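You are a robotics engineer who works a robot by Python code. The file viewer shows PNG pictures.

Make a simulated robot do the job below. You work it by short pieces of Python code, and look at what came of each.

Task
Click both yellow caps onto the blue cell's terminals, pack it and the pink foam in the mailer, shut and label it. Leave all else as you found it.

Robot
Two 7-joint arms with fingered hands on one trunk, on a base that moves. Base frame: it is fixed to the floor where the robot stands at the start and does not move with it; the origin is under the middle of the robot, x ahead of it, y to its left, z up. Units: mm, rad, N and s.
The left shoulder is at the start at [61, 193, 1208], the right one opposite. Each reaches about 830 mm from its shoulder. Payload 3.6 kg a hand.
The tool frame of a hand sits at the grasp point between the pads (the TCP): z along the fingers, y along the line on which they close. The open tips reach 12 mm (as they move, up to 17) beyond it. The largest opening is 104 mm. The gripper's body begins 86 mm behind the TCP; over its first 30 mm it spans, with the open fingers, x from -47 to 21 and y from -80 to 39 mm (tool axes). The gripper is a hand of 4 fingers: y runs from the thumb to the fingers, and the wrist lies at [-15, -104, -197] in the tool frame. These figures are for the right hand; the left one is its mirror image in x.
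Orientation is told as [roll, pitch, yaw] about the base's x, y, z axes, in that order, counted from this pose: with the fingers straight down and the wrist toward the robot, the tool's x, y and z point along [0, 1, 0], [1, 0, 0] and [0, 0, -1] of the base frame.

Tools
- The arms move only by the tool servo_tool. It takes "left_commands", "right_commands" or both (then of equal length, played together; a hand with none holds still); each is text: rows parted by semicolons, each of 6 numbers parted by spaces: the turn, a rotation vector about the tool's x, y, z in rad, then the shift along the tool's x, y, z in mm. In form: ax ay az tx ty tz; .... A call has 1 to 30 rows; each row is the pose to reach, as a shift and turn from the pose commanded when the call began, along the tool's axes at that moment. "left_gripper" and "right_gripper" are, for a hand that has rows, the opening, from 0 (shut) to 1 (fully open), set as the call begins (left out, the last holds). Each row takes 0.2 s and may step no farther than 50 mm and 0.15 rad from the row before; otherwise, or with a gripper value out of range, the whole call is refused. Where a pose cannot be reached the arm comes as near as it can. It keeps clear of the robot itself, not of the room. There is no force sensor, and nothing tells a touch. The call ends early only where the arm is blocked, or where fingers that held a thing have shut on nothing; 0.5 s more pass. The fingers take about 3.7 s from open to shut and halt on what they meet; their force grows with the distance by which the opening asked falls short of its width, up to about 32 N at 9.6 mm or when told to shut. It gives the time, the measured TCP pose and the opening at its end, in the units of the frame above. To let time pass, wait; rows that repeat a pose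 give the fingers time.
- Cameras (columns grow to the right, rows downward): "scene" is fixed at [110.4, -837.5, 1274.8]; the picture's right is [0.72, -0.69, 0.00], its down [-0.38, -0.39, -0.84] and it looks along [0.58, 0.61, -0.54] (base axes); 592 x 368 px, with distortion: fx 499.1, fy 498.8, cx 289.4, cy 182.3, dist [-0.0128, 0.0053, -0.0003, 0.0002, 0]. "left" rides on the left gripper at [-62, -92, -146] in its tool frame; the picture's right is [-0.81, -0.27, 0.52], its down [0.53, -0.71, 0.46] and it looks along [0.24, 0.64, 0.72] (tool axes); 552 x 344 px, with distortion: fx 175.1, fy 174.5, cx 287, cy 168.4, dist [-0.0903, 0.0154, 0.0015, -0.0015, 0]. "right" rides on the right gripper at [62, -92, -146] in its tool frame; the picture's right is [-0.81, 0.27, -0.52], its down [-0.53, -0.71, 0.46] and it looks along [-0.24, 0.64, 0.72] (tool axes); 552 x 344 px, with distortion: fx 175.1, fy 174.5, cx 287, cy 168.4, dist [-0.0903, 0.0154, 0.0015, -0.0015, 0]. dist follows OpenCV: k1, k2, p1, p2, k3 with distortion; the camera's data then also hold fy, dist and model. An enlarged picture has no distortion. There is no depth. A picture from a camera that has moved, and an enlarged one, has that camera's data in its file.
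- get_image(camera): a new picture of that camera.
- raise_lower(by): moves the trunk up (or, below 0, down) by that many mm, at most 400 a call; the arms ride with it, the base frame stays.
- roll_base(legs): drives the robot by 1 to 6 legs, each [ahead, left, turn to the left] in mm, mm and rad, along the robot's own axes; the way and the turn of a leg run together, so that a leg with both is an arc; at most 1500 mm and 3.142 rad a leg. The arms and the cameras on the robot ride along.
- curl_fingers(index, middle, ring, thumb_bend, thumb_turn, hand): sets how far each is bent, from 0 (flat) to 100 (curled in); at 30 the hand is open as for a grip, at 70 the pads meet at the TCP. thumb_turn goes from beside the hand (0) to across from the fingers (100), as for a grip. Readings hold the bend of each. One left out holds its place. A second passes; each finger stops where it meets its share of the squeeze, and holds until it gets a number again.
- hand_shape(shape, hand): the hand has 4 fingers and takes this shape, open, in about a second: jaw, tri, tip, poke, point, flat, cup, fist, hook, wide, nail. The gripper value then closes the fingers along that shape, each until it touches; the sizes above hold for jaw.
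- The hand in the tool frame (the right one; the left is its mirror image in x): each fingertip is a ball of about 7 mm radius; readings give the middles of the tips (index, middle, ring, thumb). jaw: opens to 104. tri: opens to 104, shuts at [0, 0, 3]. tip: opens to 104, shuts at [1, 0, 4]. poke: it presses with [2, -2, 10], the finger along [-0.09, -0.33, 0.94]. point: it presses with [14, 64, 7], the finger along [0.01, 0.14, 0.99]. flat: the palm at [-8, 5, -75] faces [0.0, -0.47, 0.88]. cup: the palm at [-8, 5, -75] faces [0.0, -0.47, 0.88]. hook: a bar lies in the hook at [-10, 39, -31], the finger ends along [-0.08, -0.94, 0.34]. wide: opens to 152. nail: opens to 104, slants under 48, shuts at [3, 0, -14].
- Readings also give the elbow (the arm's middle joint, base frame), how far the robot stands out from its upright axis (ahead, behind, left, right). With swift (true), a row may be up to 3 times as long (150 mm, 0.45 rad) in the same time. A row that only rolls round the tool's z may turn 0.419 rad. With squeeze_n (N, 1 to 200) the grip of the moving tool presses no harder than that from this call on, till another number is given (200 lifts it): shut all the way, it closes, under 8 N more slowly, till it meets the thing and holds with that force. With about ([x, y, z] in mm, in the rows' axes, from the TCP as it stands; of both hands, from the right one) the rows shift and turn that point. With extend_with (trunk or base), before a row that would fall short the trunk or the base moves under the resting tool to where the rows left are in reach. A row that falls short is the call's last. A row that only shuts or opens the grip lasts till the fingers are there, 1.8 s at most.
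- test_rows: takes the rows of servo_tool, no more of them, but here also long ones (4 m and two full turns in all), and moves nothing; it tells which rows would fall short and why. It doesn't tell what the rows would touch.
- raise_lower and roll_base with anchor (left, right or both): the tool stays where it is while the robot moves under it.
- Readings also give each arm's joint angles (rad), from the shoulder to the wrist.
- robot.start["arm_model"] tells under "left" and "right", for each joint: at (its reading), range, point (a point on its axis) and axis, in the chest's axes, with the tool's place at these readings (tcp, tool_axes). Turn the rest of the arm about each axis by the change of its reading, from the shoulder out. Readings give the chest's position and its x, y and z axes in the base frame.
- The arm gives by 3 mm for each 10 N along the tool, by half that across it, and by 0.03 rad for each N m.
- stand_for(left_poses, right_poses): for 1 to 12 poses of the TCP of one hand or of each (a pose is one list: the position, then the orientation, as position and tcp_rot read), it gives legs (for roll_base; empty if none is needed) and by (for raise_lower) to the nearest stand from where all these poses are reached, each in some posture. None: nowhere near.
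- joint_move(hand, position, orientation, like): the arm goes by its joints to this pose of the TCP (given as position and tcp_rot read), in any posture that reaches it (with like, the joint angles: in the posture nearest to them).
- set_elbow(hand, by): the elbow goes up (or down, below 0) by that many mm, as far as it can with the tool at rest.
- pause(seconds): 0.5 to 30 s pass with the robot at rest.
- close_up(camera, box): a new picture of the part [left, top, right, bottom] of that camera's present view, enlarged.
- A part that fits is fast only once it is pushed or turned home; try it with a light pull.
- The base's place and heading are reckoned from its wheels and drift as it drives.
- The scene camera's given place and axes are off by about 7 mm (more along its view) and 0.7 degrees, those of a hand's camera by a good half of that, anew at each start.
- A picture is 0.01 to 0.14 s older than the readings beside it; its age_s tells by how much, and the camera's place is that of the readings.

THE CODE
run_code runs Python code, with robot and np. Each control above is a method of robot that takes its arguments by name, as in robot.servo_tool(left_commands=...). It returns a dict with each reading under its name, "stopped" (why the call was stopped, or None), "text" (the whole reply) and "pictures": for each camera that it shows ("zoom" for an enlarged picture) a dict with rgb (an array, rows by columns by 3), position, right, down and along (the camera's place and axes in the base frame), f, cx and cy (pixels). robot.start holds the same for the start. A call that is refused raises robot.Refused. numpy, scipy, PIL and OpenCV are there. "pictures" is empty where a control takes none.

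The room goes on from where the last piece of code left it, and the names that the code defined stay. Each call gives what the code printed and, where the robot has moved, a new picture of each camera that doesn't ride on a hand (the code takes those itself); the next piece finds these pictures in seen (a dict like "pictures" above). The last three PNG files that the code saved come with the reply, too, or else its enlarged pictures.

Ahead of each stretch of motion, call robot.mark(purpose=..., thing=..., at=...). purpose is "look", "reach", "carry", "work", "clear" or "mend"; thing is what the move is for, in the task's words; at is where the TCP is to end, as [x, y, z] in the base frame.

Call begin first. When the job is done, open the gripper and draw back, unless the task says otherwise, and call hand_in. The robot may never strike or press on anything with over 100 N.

Request:
begin()

```text
The code runs in /workdir/runs/start0.
clock: 0.0
left_position: [485.2, -1.2, 969.2]
left_tcp_rot: [0.0, 0.0, 0.001]
left_finger_gap: 103.7
left_shape: jaw
left_bend: [30.0, 30.0, 30.0, 30.0, 97.0]
left_fingertips: [[-6.1, 58.5, 2.8], [11.1, 59.7, 4.2], [27.9, 59.8, -0.3], [-0.2, -59.7, 1.8]]
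left_joint angles: [1.138, 0.141, -0.771, 2.023, 0.157, -1.965, 0.833]
left_elbow: [281.6, 214.5, 986.5]
right_position: [329.4, -354.1, 965.4]
right_tcp_rot: [-0.001, 0.0, 0.002]
right_finger_gap: 103.9
right_shape: jaw
right_bend: [30.0, 30.0, 30.0, 30.0, 97.0]
right_fingertips: [[5.4, 57.8, 2.5], [-11.7, 58.8, 4.0], [-28.4, 59.6, -0.1], [-0.1, -59.3, 1.6]]
right_joint angles: [-0.417, 1.005, 0.88, 2.499, 1.025, -1.25, 0.468]
right_elbow: [-37.1, -471.6, 1096.0]
trunk travel left (down, up): [-438.0, 98.0]
robot x, y, heading: [-2.2, -0.7, 0.0]
stands out: [561.0, 260.0, 287.0, 542.0]
chest position: [43.0, -0.3, 1216.1]
chest axes: [[0.9094, 0.0, -0.416], [0.0, 1.0, 0.0], [0.416, 0.0, 0.9094]]
at 0 s; pictures: scene
```

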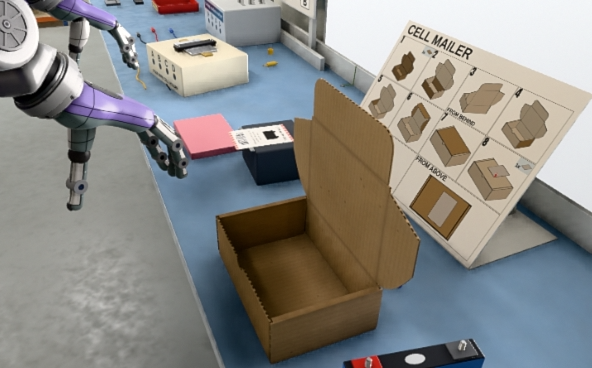

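```python
from PIL import Image
import cv2, json
def save(p,name,scale=1):
    im=Image.fromarray(p['rgb'])
    if scale!=1: im=im.resize((int(im.width*scale),int(im.height*scale)),Image.LANCZOS)
    im.save(name)
print(robot.start.keys())
print(robot.start['arm_model'])
s=robot.get_image(camera='scene'); print(s['text']); S0=s['pictures']['scene']; print({k:v for k,v in S0.items() if k!='rgb'})
l=robot.get_image(camera='left'); L0=l['pictures']['left']; print({k:v for k,v in L0.items() if k!='rgb'})
r=robot.get_image(camera='right'); R0=r['pictures']['right']; print({k:v for k,v in R0.items() if k!='rgb'})
save(S0,'s.png',2.5);save(L0,'l.png',2.5);save(R0,'r.png',2.5)
```

```text
dict_keys(['stopped', 'text', 'clock', 'left_position', 'left_tcp_rot', 'left_finger_gap', 'left_shape', 'left_bend', 'left_fingertips', 'left_joint angles', 'left_elbow', 'right_position', 'right_tcp_rot', 'right_finger_gap', 'right_shape', 'right_bend', 'right_fingertips', 'right_joint angles', 'right_elbow', 'trunk travel left (down, up)', 'robot x, y, heading', 'stands out', 'chest position', 'chest axes', 'pictures', 'arm_model'])
{'left': {'at': [1.13848, 0.14102, -0.77213, 2.02301, 0.1576, -1.96611, 0.8327], 'range': [[-1.15192, 2.96706], [-0.40143, 2.56563], [-2.56563, 2.56563], [0.03491, 2.51327], [-2.86234, 2.86234], [-2.00713, 2.00713], [-3.00197, 3.00197]], 'point': [[20.0, 124.6, 0.0], [20.0, 192.6, 0.0], [104.1, 205.8, -38.8], [311.8, 216.3, -111.6], [336.4, 148.3, -47.5], [328.0, 14.6, 95.3], [376.4, 14.6, 69.2]], 'axis': [[0.0, -1.0, 0.0], [0.4189, 0.0, 0.908], [-0.899, -0.1405, 0.4147], [-0.2008, -0.7093, -0.6757], [0.0428, 0.6827, -0.7294], [-0.352, -0.673, -0.6505], [-0.8794, -0.0002, 0.4761]], 'slides': [False, False, False, False, False, False, False], 'tcp': [505.1, -0.4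, -40.6], 'tool_axes': [[-0.0003, 1.0, 0.0], [0.9094, 0.0003, 0.4158], [0.4158, 0.0001, -0.9094]]}, 'right': {'at': [-0.41678, 1.00601, 0.88034, 2.49861, 1.02503, -1.24913, 0.46705], 'range': [[-1.15192, 2.96706], [-0.40143, 2.56563], [-2.56563, 2.56563], [0.03491, 2.51327], [-2.86234, 2.86234], [-2.00713, 2.00713], [-3.00197, 3.00197]], 'point': [[20.0, -124.6, 0.0], [20.0, -192.6, 0.0], [-0.3, -271.7, -45.8], [-22.9, -468.2, -142.9], [55.7, -453.1, -88.8], [189.0, -369.1, 27.6], [237.4, -369.1, 1.4]], 'axis': [[0.0, -1.0, 0.0], [-0.9144, 0.0, 0.4049], [-0.2167, -0.8447, -0.4894], [-0.4872, -0.3409, 0.804], [0.6806, 0.4287, 0.5941], [0.2147, -0.8921, 0.3976], [0.8797, -0.0002, -0.4755]], 'slides': [False, False, False, False, False, False, False], 'tcp': [366.1, -354.2, -108.3], 'tool_axes': [[-0.0007, 1.0, -0.0016], [0.9092, 0.0013, 0.4164], [0.4164, -0.0012, -0.9092]]}}
taken
{'position': array([ 110.4, -837.5, 1274.8]), 'right': array([ 0.7208, -0.6931,  0.    ]), 'down': array([-0.3751, -0.3901, -0.8409]), 'along': array([ 0.5828,  0.6061, -0.5412]), 'f': 499.1, 'cx': 289.4, 'cy': 182.3, 'fy': 498.8, 'dist': array([-0.0128,  0.0053, -0.0003,  0.0002,  0.    ]), 'model': 'radial', 'age_s': 0.127}
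{'position': array([ 392.6,  -62.4, 1114.5]), 'right': array([-0.2726, -0.8115, -0.5168]), 'down': array([-0.7141,  0.5306, -0.4565]), 'along': array([ 0.6448,  0.2447, -0.7242]), 'f': 175.1, 'cx': 287.0, 'cy': 168.4, 'fy': 174.5, 'dist': array([-0.0903,  0.0154,  0.0015, -0.0015,  0.    ]), 'model': 'radial', 'age_s': 0.03}
{'position': array([ 238.1, -292.2, 1111.9]), 'right': array([ 0.2779, -0.809 ,  0.518 ]), 'down': array([-0.7121, -0.5354, -0.4542]), 'along': array([ 0.6448, -0.2427, -0.7248]), 'f': 175.1, 'cx': 287.0, 'cy': 168.4, 'fy': 174.5, 'dist': array([-0.0903,  0.0154,  0.0015, -0.0015,  0.    ]), 'model': 'radial', 'age_s': 0.054}
at 0 s; pictures: s.png, l.png, r.png
```

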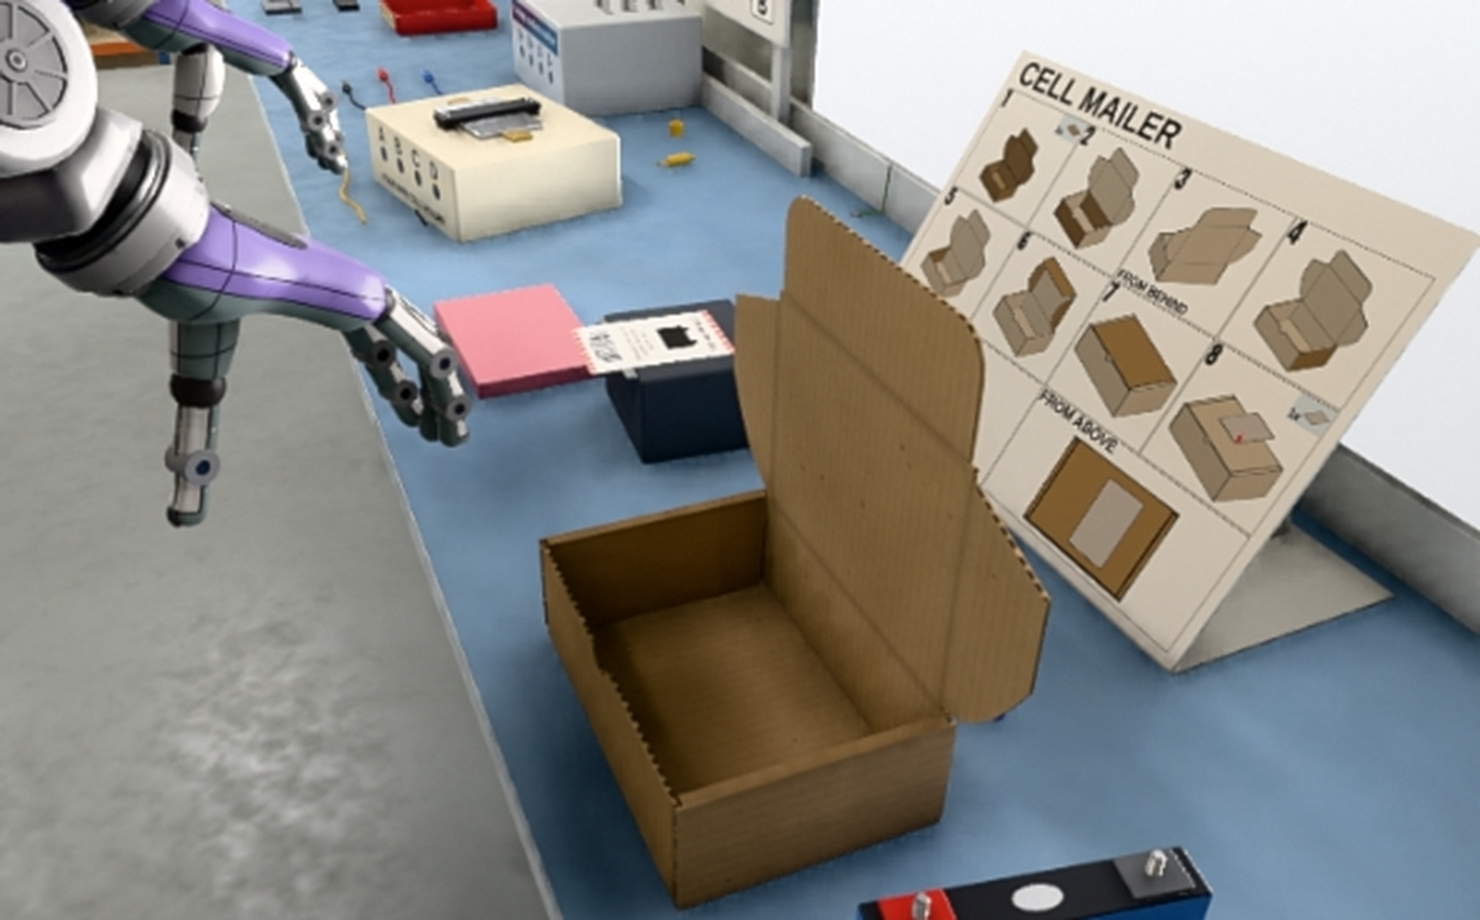

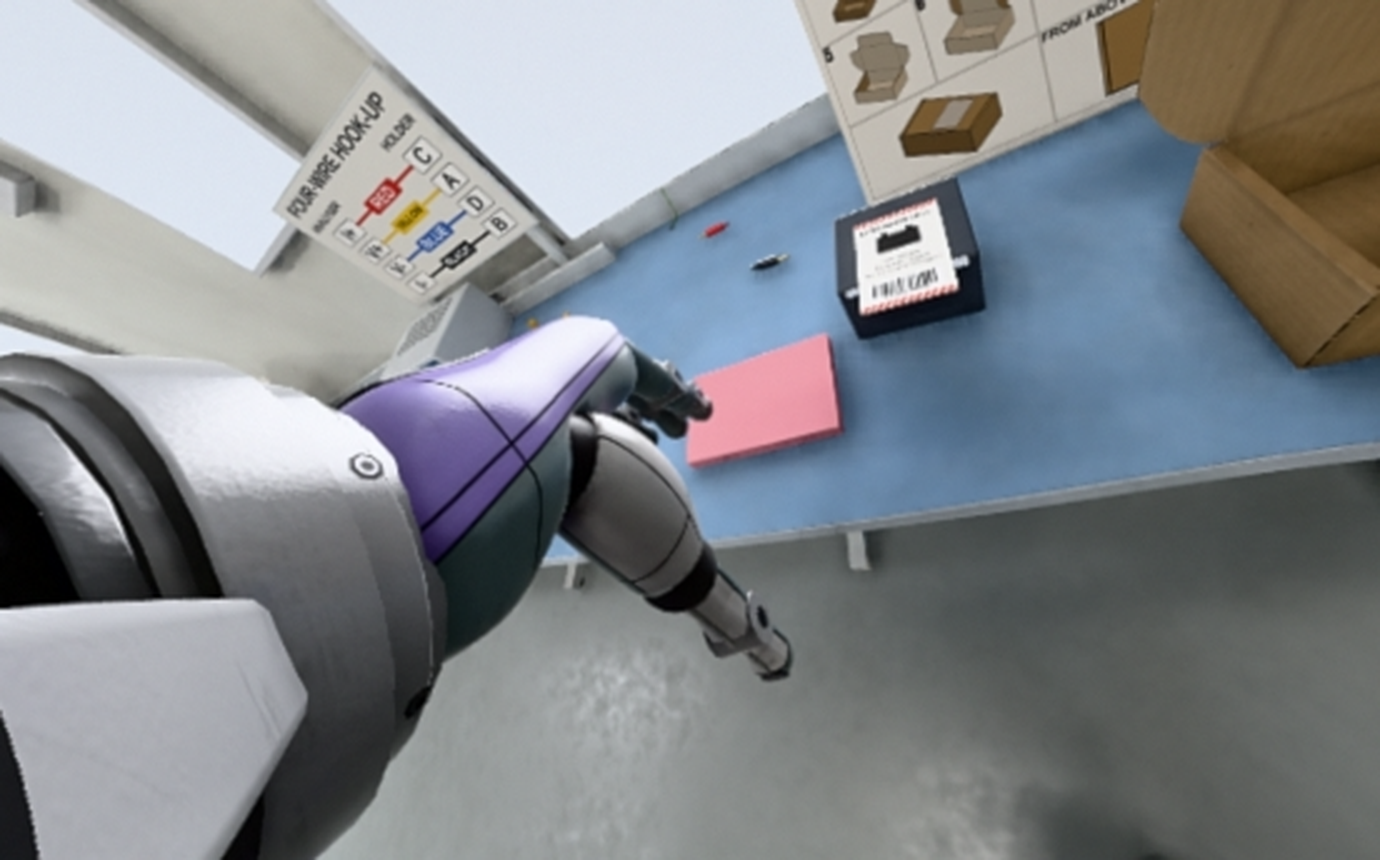

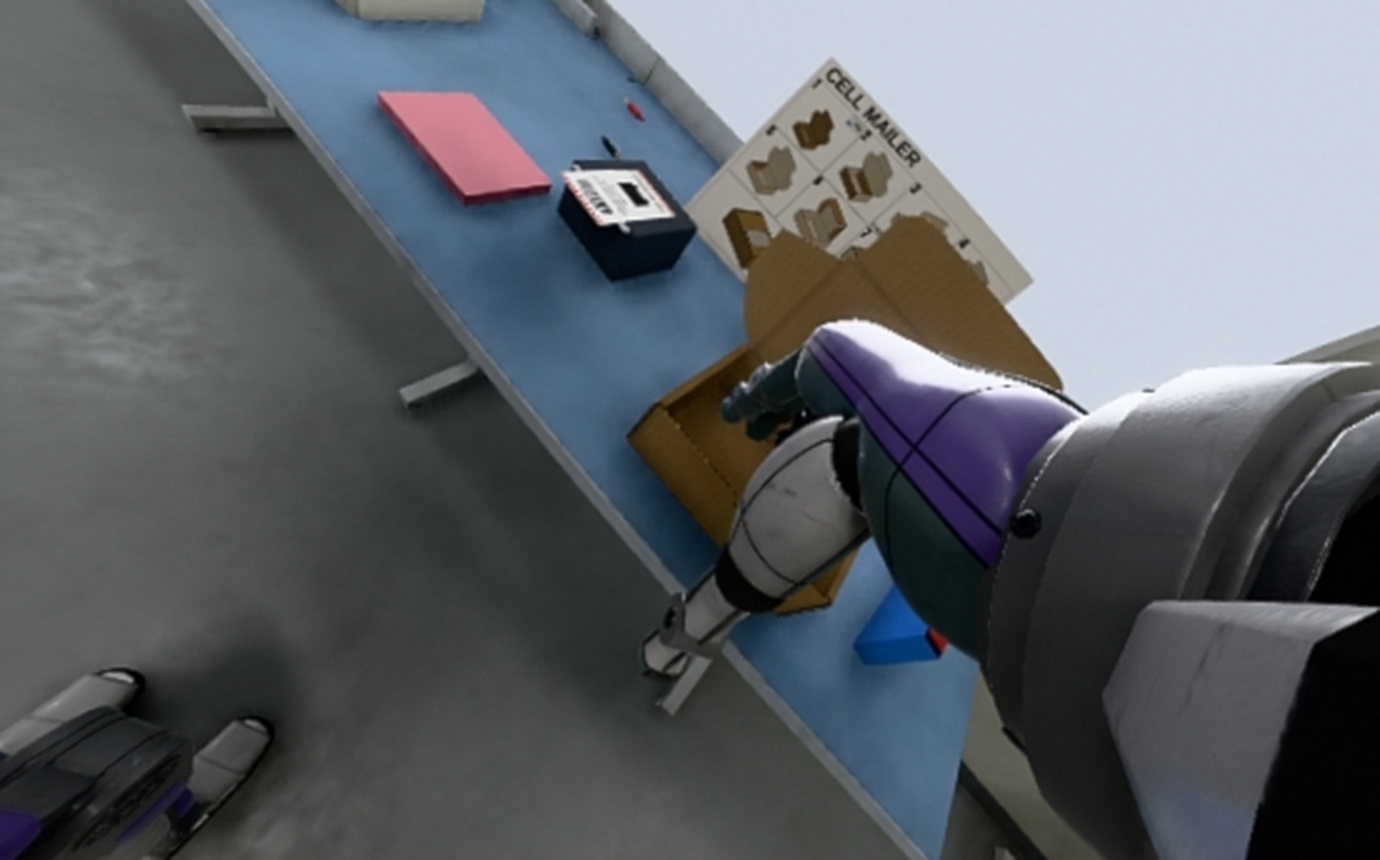

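```python
def zoom(cam,box,name=None,scale=1):
    r=robot.close_up(camera=cam,box=box)
    p=r['pictures']['zoom']
    if name: save(p,name,scale)
    return p
z=zoom('scene',[360,10,592,280],'z1.png',2); print(z['rgb'].shape,{k:v for k,v in z.items() if k!='rgb'})
z=zoom('scene',[380,30,510,130],'z2.png',2)
z=zoom('scene',[385,100,545,245],'z3.png',2)
```

```text
(373, 592, 3) {'position': array([ 110.4, -837.5, 1274.8]), 'right': array([ 0.7208, -0.6931,  0.    ]), 'down': array([-0.3751, -0.3901, -0.8409]), 'along': array([ 0.5828,  0.6061, -0.5412]), 'f': 686.4, 'cx': 171.9, 'cy': 238.0, 'age_s': 0.127}
at 0 s; pictures: z1.png, z2.png, z3.png
```

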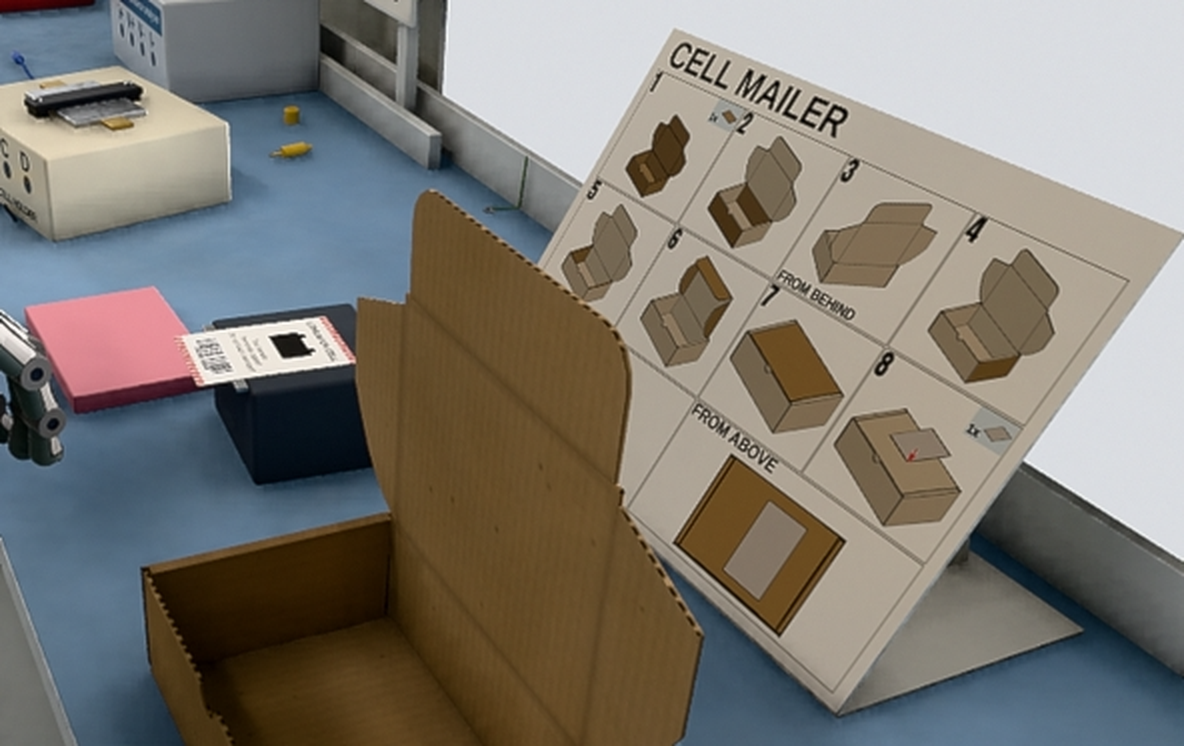

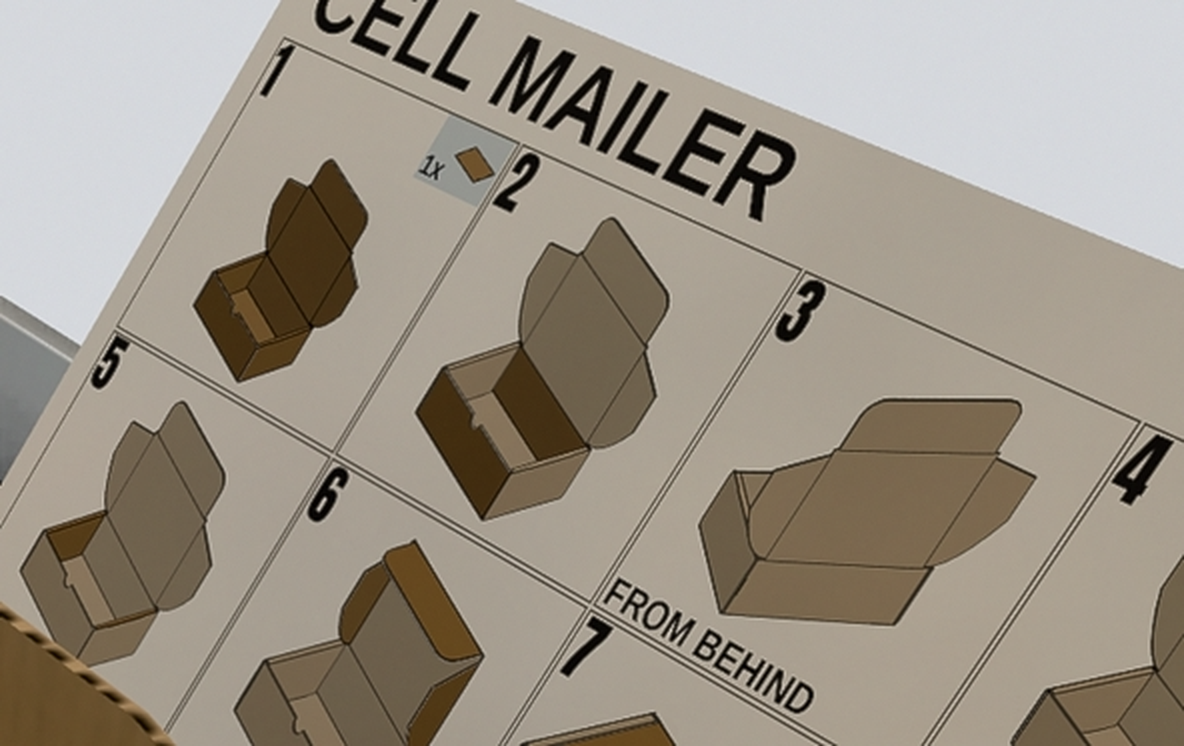

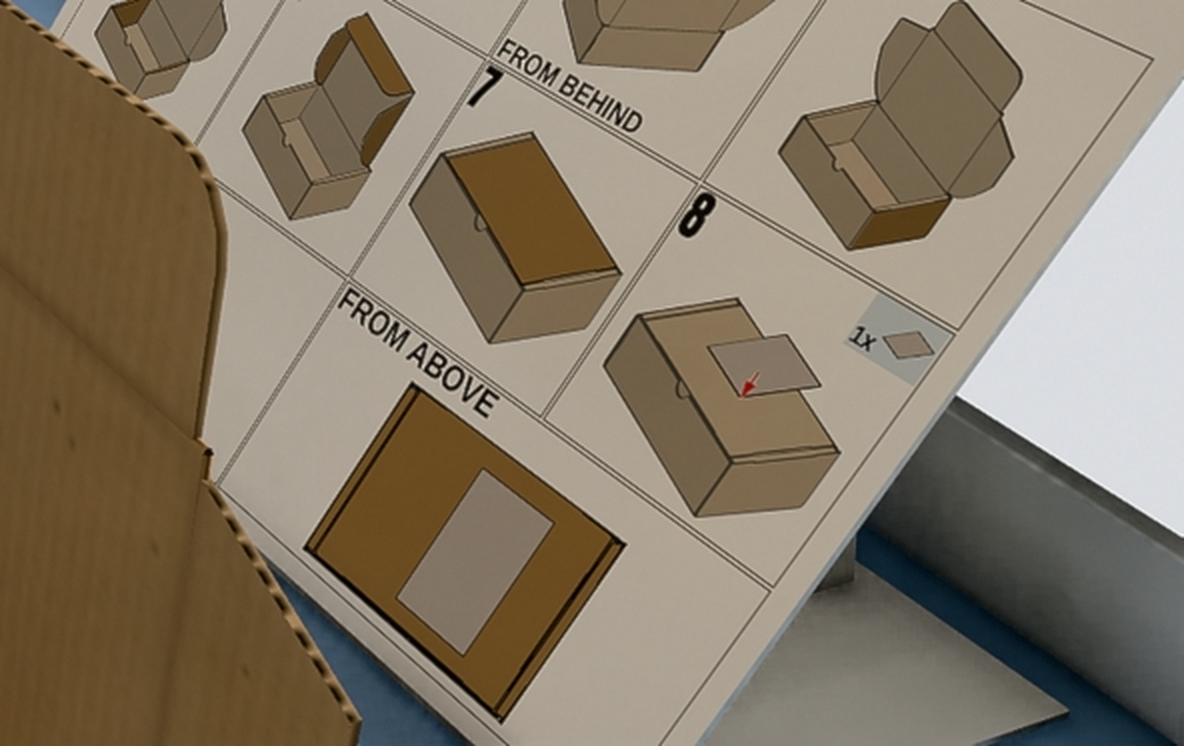

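```python
z=zoom('scene',[220,25,320,87],'z1.png',2)
z=zoom('scene',[335,285,495,368],'z2.png',2)
z=zoom('scene',[165,100,315,195],'z3.png',2)
```

```text
at 0 s; pictures: z1.png, z2.png, z3.png
```

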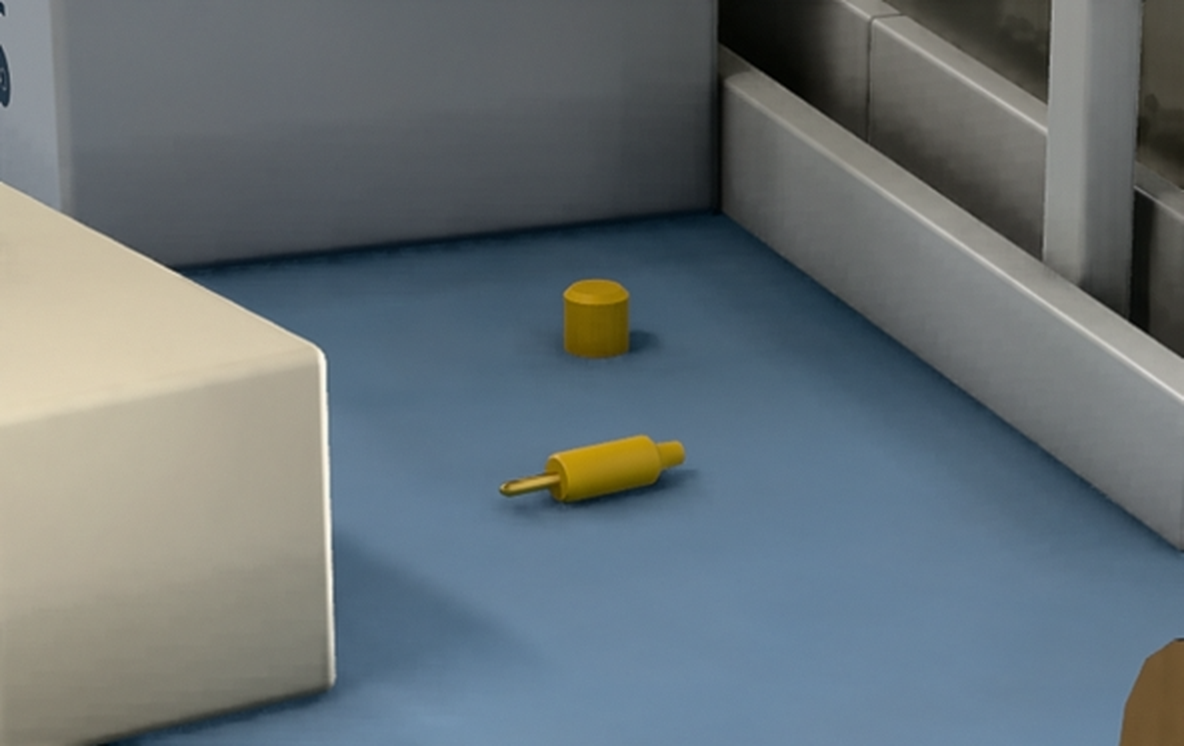

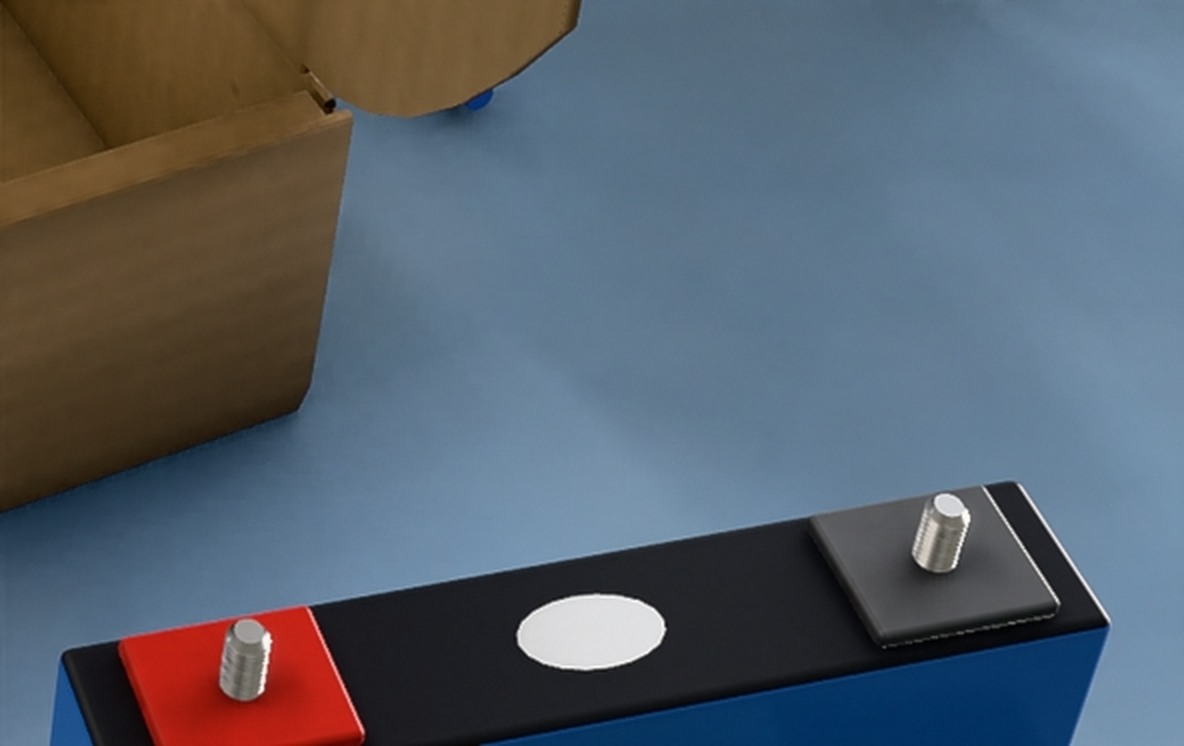

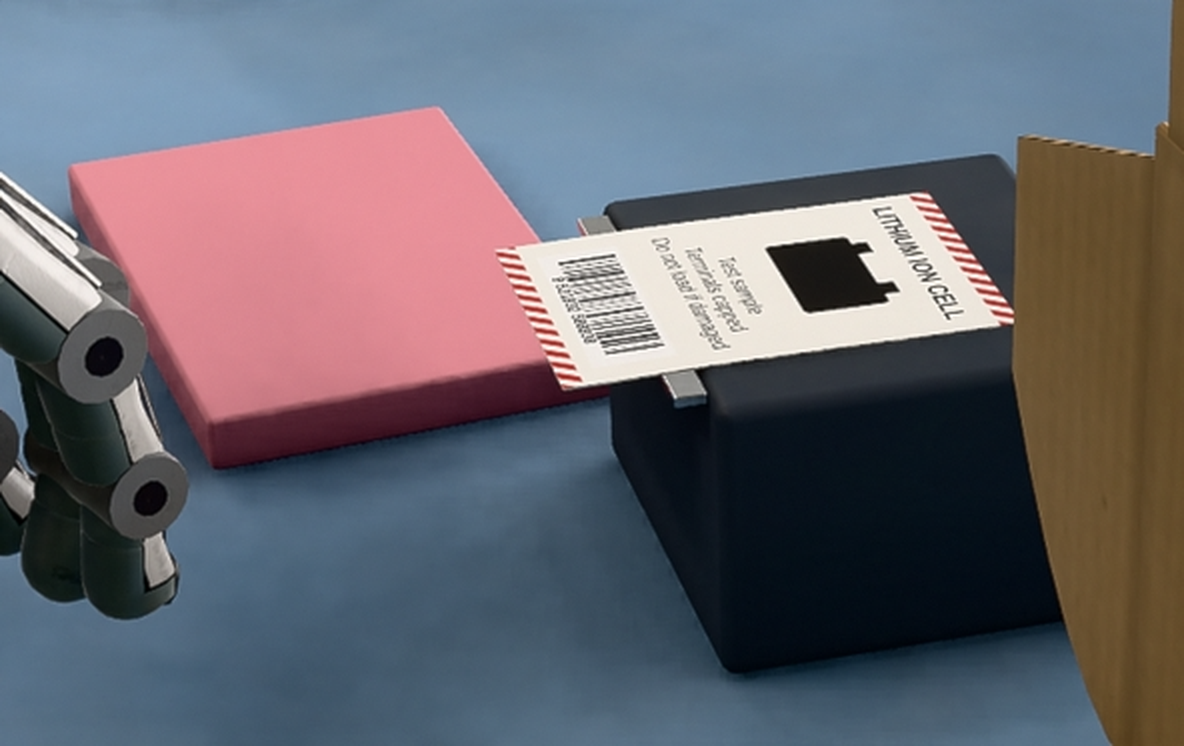

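```python
z=zoom('right',[290,200,440,344],'z1.png',2)
z=zoom('left',[180,70,340,170],'z2.png',2)
z=zoom('scene',[90,0,290,125],'z3.png',2)
```

```text
at 0 s; pictures: z1.png, z2.png, z3.png
```

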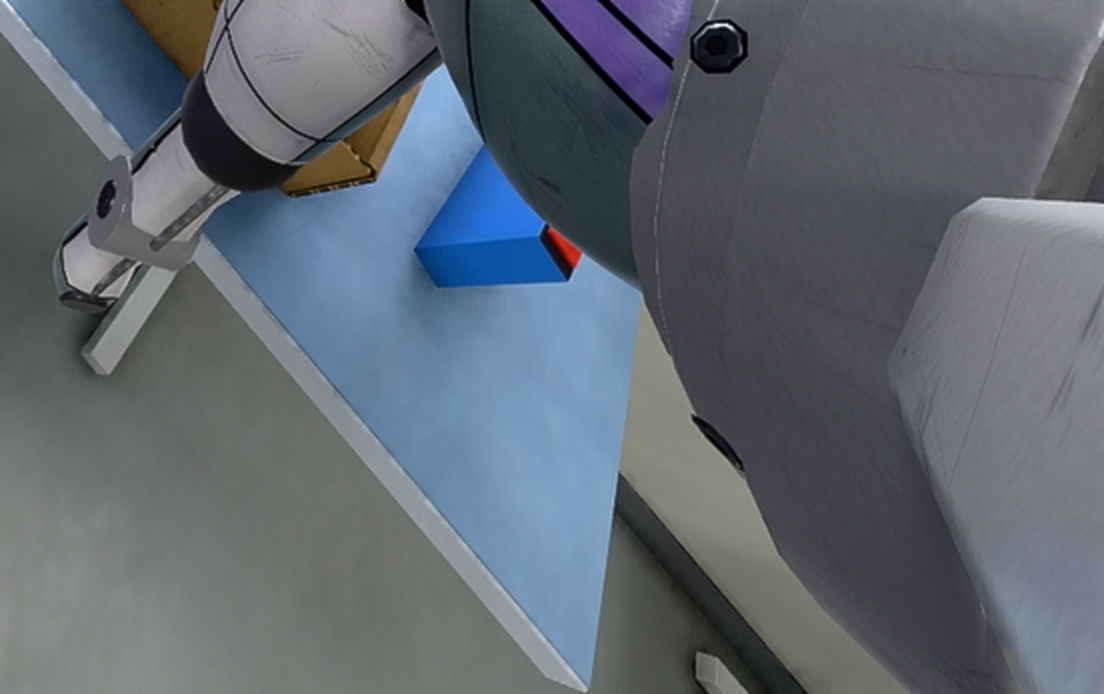

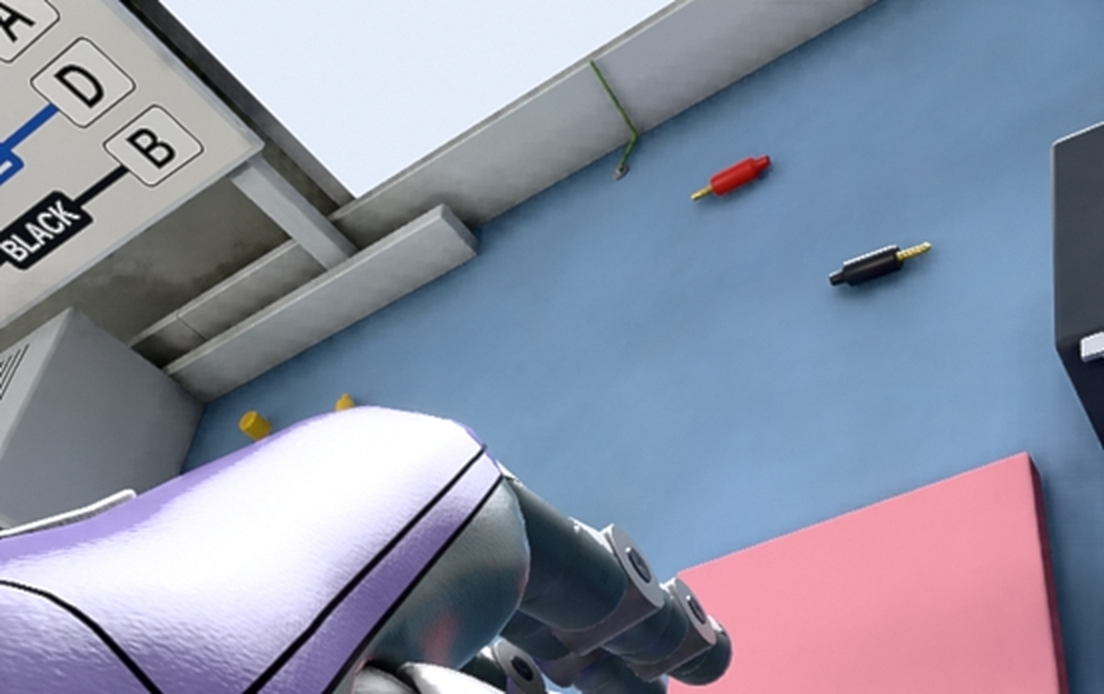

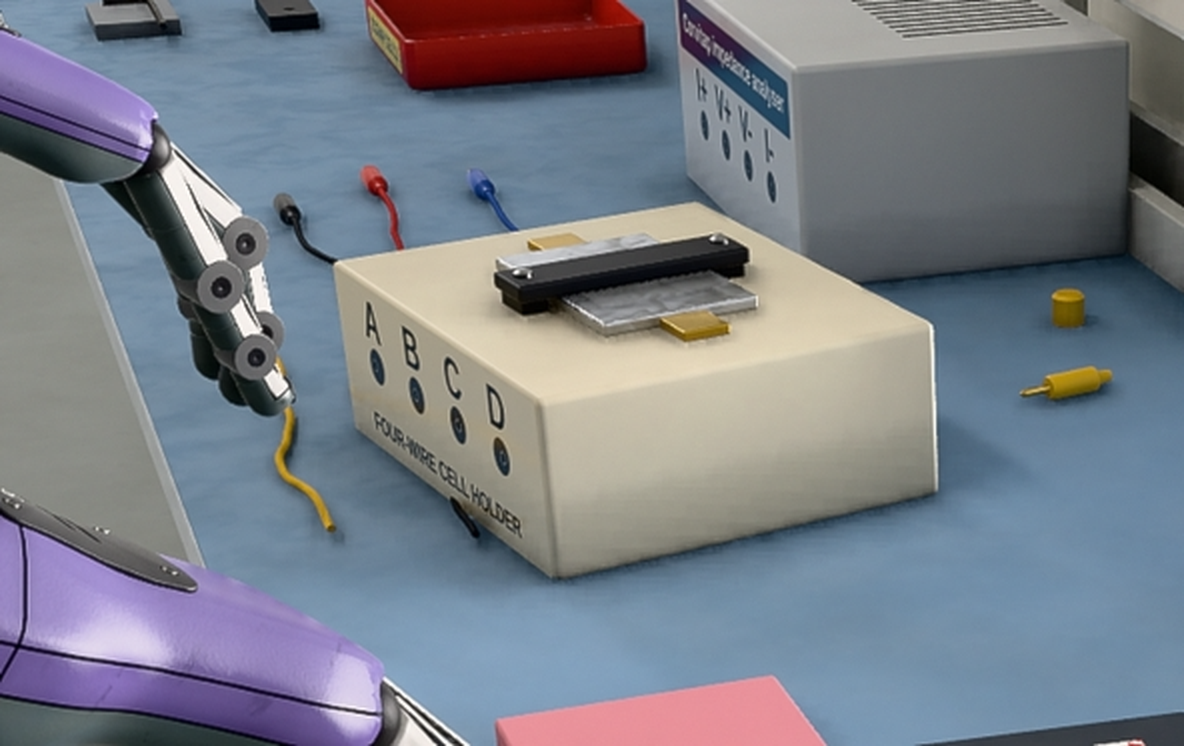

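```python
from scipy.spatial.transform import Rotation as Rot
def ray(p,u,v,s=1):
    # pixel coordinates in an image scaled by s
    u=(u+0.5)/s-0.5; v=(v+0.5)/s-0.5
    f=p['f']; fy=p.get('fy',f)
    if 'dist' in p and p['dist'] is not None:
        K=np.array([[f,0,p['cx']],[0,fy,p['cy']],[0,0,1]])
        x,y=cv2.undistortPointsIter(np.array([[[u,v]]],float),K,np.array(p['dist'],float),None,None,(3,100,1e-9))[0,0]
    else: x,y=(u-p['cx'])/f,(v-p['cy'])/fy
    d=x*p['right']+y*p['down']+p['along']
    return np.array(p['position'],float),d/np.linalg.norm(d)
def onz(p,u,v,z,s=1):
    o,d=ray(p,u,v,s); return o+d*(z-o[2])/d[2]
def tri(*rays):
    A=np.zeros((3,3));b=np.zeros(3)
    for o,d in rays:
        M=np.eye(3)-np.outer(d,d);A+=M;b+=M@o
    x=np.linalg.solve(A,b)
    return x.round(1),[round(float(np.linalg.norm(np.cross(x-o,d))),1) for o,d in rays]
def proj(p,X,s=1):
    X=np.atleast_2d(np.array(X,float))-p['position']
    c=np.stack([X@p['right'],X@p['down'],X@p['along']],1)
    f=p['f']; fy=p.get('fy',f)
    K=np.array([[f,0,p['cx']],[0,fy,p['cy']],[0,0,1]])
    d=np.array(p['dist'],float) if 'dist' in p else np.zeros(5)
    uv=cv2.projectPoints(c,np.zeros(3),np.zeros(3),K,d)[0][:,0]
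    return (uv+0.5)*s-0.5
np.set_printoptions(suppress=True,precision=3,linewidth=150)
k=2.5
print('foam FR top',tri(ray(S0,478,386,k),ray(L0,841,428,k),ray(R0,465,196,k)))
print('foam BL top',tri(ray(S0,553,284,k),ray(R0,472,94,k)))
print('foam FL top',tri(ray(S0,434,303,k),ray(L0,688,463,k),ray(R0,378,93,k)))
print('foam BR top',tri(ray(L0,827,334,k),ray(R0,551,184,k)))
print('label FR',tri(ray(S0,592,375,k),ray(L0,958,290,k),ray(R0,601,226,k)))
print('label FL',tri(ray(S0,571,330,k),ray(L0,861,316,k),ray(R0,561,173,k)))
print('label BL',tri(ray(S0,709,311,k),ray(L0,853,225,k),ray(R0,637,169,k)))
print('label BR',tri(ray(S0,737,353,k),ray(L0,936,198,k),ray(R0,675,215,k)))
print('disp FR bottom',tri(ray(S0,645,464,k),ray(L0,986,309,k),ray(R0,613,281,k)))
print('box FL top',tri(ray(S0,542,541,k),ray(R0,657,404,k)))
print('box FL bot',tri(ray(S0,547,622,k),ray(L0,1301,367,k),ray(R0,628,437,k)))
print('box BL top',tri(ray(S0,765,490,k),ray(L0,1205,149,k),ray(R0,746,345,k)))
print('cap',tri(ray(S0,677,128,k),ray(L0,533,323,k)))
```

```text
foam FR top (array([597.4, -56.3, 775.5]), [15.6, 9.4, 8.8])
foam BL top (array([723.1,  23.4, 797.1]), [6.7, 6.7])
foam FL top (array([650. ,  90.1, 782.6]), [15.5, 10.6, 9.0])
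foam BR top (array([725.6, -93.4, 763.1]), [0.1, 0.1])
label FR (array([ 612.7, -189. ,  831.7]), [13.6, 9.3, 9.1])
label FL (array([ 644.8, -122.2,  833.3]), [13.3, 8.9, 10.0])
label BL (array([ 745.2, -170.3,  834.7]), [12.6, 10.1, 5.8])
label BR (array([ 712. , -237.6,  833.7]), [12.7, 9.6, 6.8])
disp FR bottom (array([ 633.5, -222. ,  761.4]), [15.2, 9.4, 8.6])
box FL top (array([ 453.5, -330.1,  834.5]), [8.3, 8.3])
box FL bot (array([ 463.7, -325.3,  762.7]), [14.1, 9.1, 7.3])
box BL top (array([ 600.3, -379. ,  827.8]), [12.3, 10.2, 5.8])
cap (array([1144.7,  321.3,  781.9]), [11.0, 11.0])
at 0 s; pictures: none, as the robot has not moved
```

```python
def ortho(p,z,xr,yr,res=1.5):
    xs=np.arange(xr[1],xr[0],-res); ys=np.arange(yr[1],yr[0],-res)
    X,Y=np.meshgrid(xs,ys,indexing='ij')
    P=np.stack([X.ravel(),Y.ravel(),np.full(X.size,z)],1)
    D=P-p['position']; c=np.stack([D@p['right'],D@p['down'],D@p['along']],1)
    x=c[:,0]/c[:,2];y=c[:,1]/c[:,2]; r2=x*x+y*y
    d=np.array(p['dist']) if 'dist' in p else np.zeros(5)
    kk=1+d[0]*r2+d[1]*r2**2
    xd=x*kk+2*d[2]*x*y+d[3]*(r2+2*x*x); yd=y*kk+d[2]*(r2+2*y*y)+2*d[3]*x*y
    u=xd*p['f']+p['cx']; v=yd*p.get('fy',p['f'])+p['cy']
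    u[(c[:,2]<=0)|(r2>6)]=-10
    im=cv2.remap(p['rgb'],u.reshape(X.shape).astype('f4'),v.reshape(X.shape).astype('f4'),cv2.INTER_CUBIC)
    return im
def grid(im,xr,yr,res,step=100):
    im=im.copy()
    for x in np.arange(np.ceil(xr[0]/step)*step,xr[1],step):
        r=int((xr[1]-x)/res); cv2.line(im,(0,r),(im.shape[1],r),(255,255,255),1) if False else None
        cv2.putText(im,str(int(x)),(2,r+4),0,0.4,(255,255,0),1)
        for y in np.arange(np.ceil(yr[0]/step)*step,yr[1],step):
            c=int((yr[1]-y)/res); cv2.drawMarker(im,(c,r),(255,255,0),cv2.MARKER_CROSS,5)
    for y in np.arange(np.ceil(yr[0]/step)*step,yr[1],step):
        c=int((yr[1]-y)/res); cv2.putText(im,str(int(y)),(c-14,12),0,0.4,(255,255,0),1)
    return im
xr=(100,1600);yr=(-1100,1200)
for n,p in (('s',S0),('l',L0),('r',R0)):
    Image.fromarray(grid(ortho(p,762,xr,yr,1.8),xr,yr,1.8)).save(n+'.png')
```

```text
at 0 s; pictures: s.png, l.png, r.png
```

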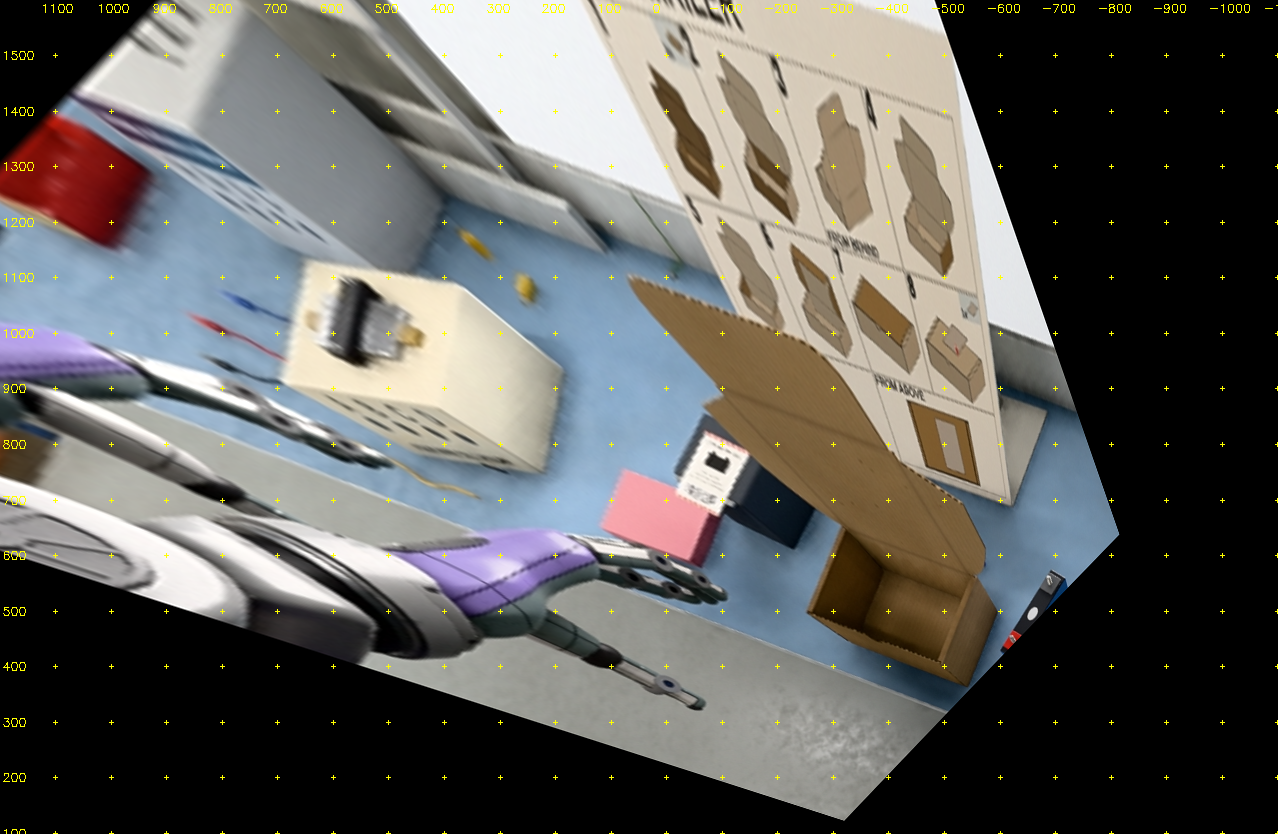

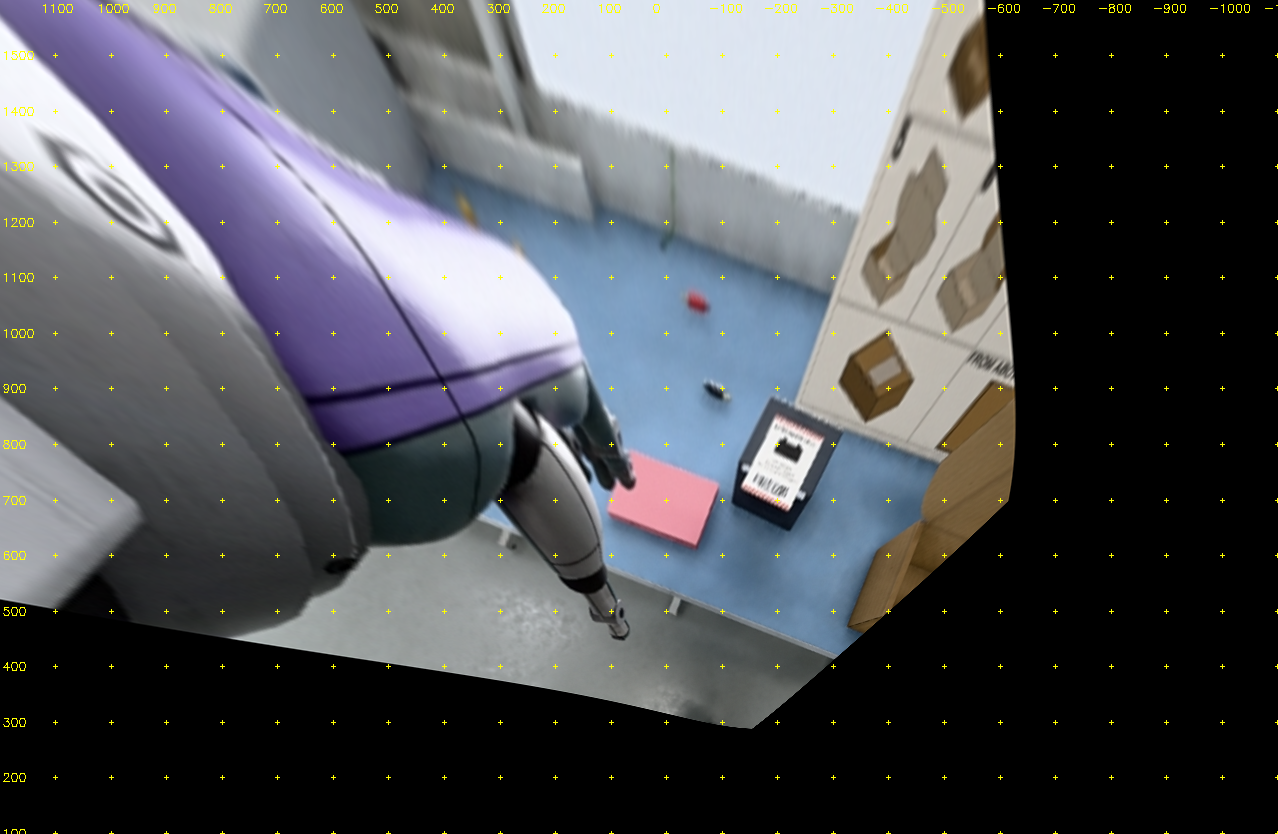

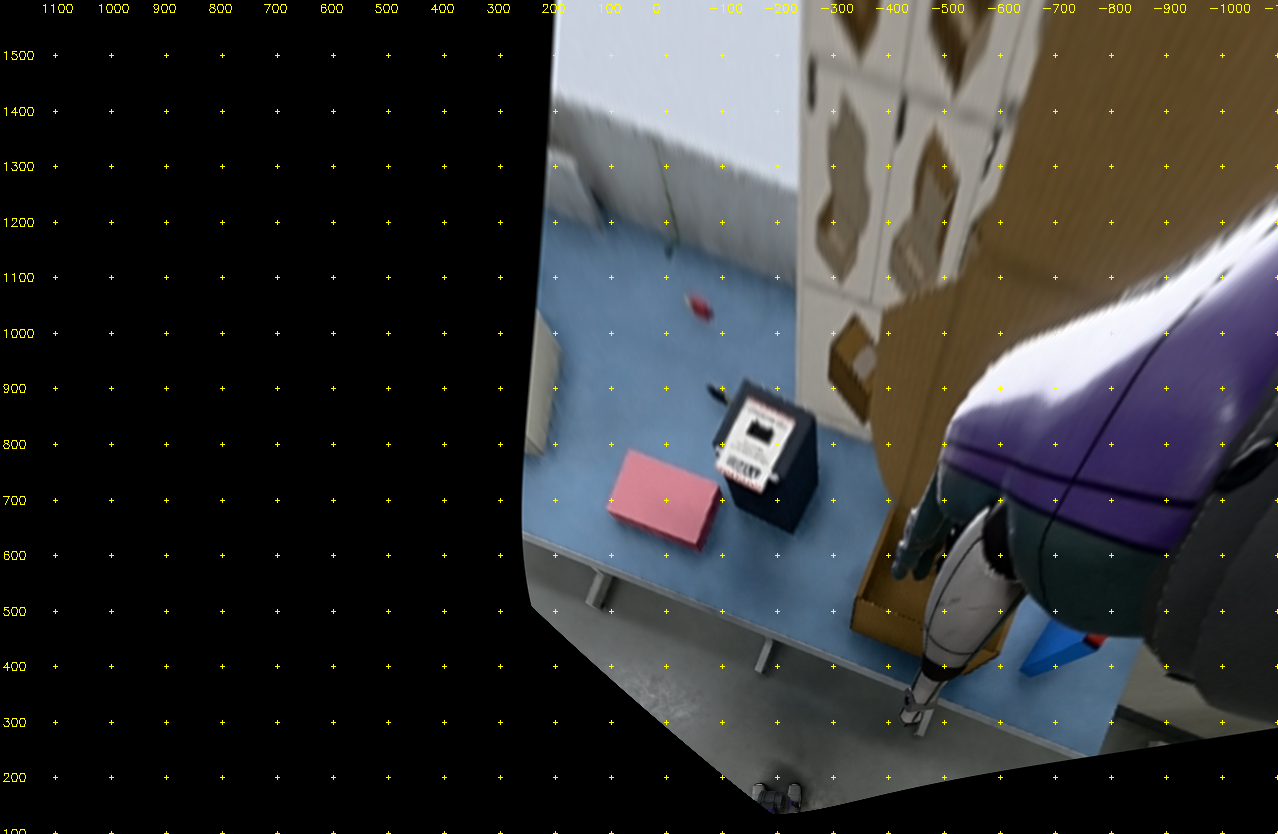

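```python
import time
t=time.time()
ZA=zoom('scene',[200,185,400,368],'z1.png',2.5)
ZB=zoom('scene',[270,70,440,210],'z2.png',2.5)
ZC=zoom('scene',[330,170,440,305],'z3.png',2.5)
print(time.time()-t)
```

```text
4.154333114624023
at 0 s; pictures: z1.png, z2.png, z3.png
```

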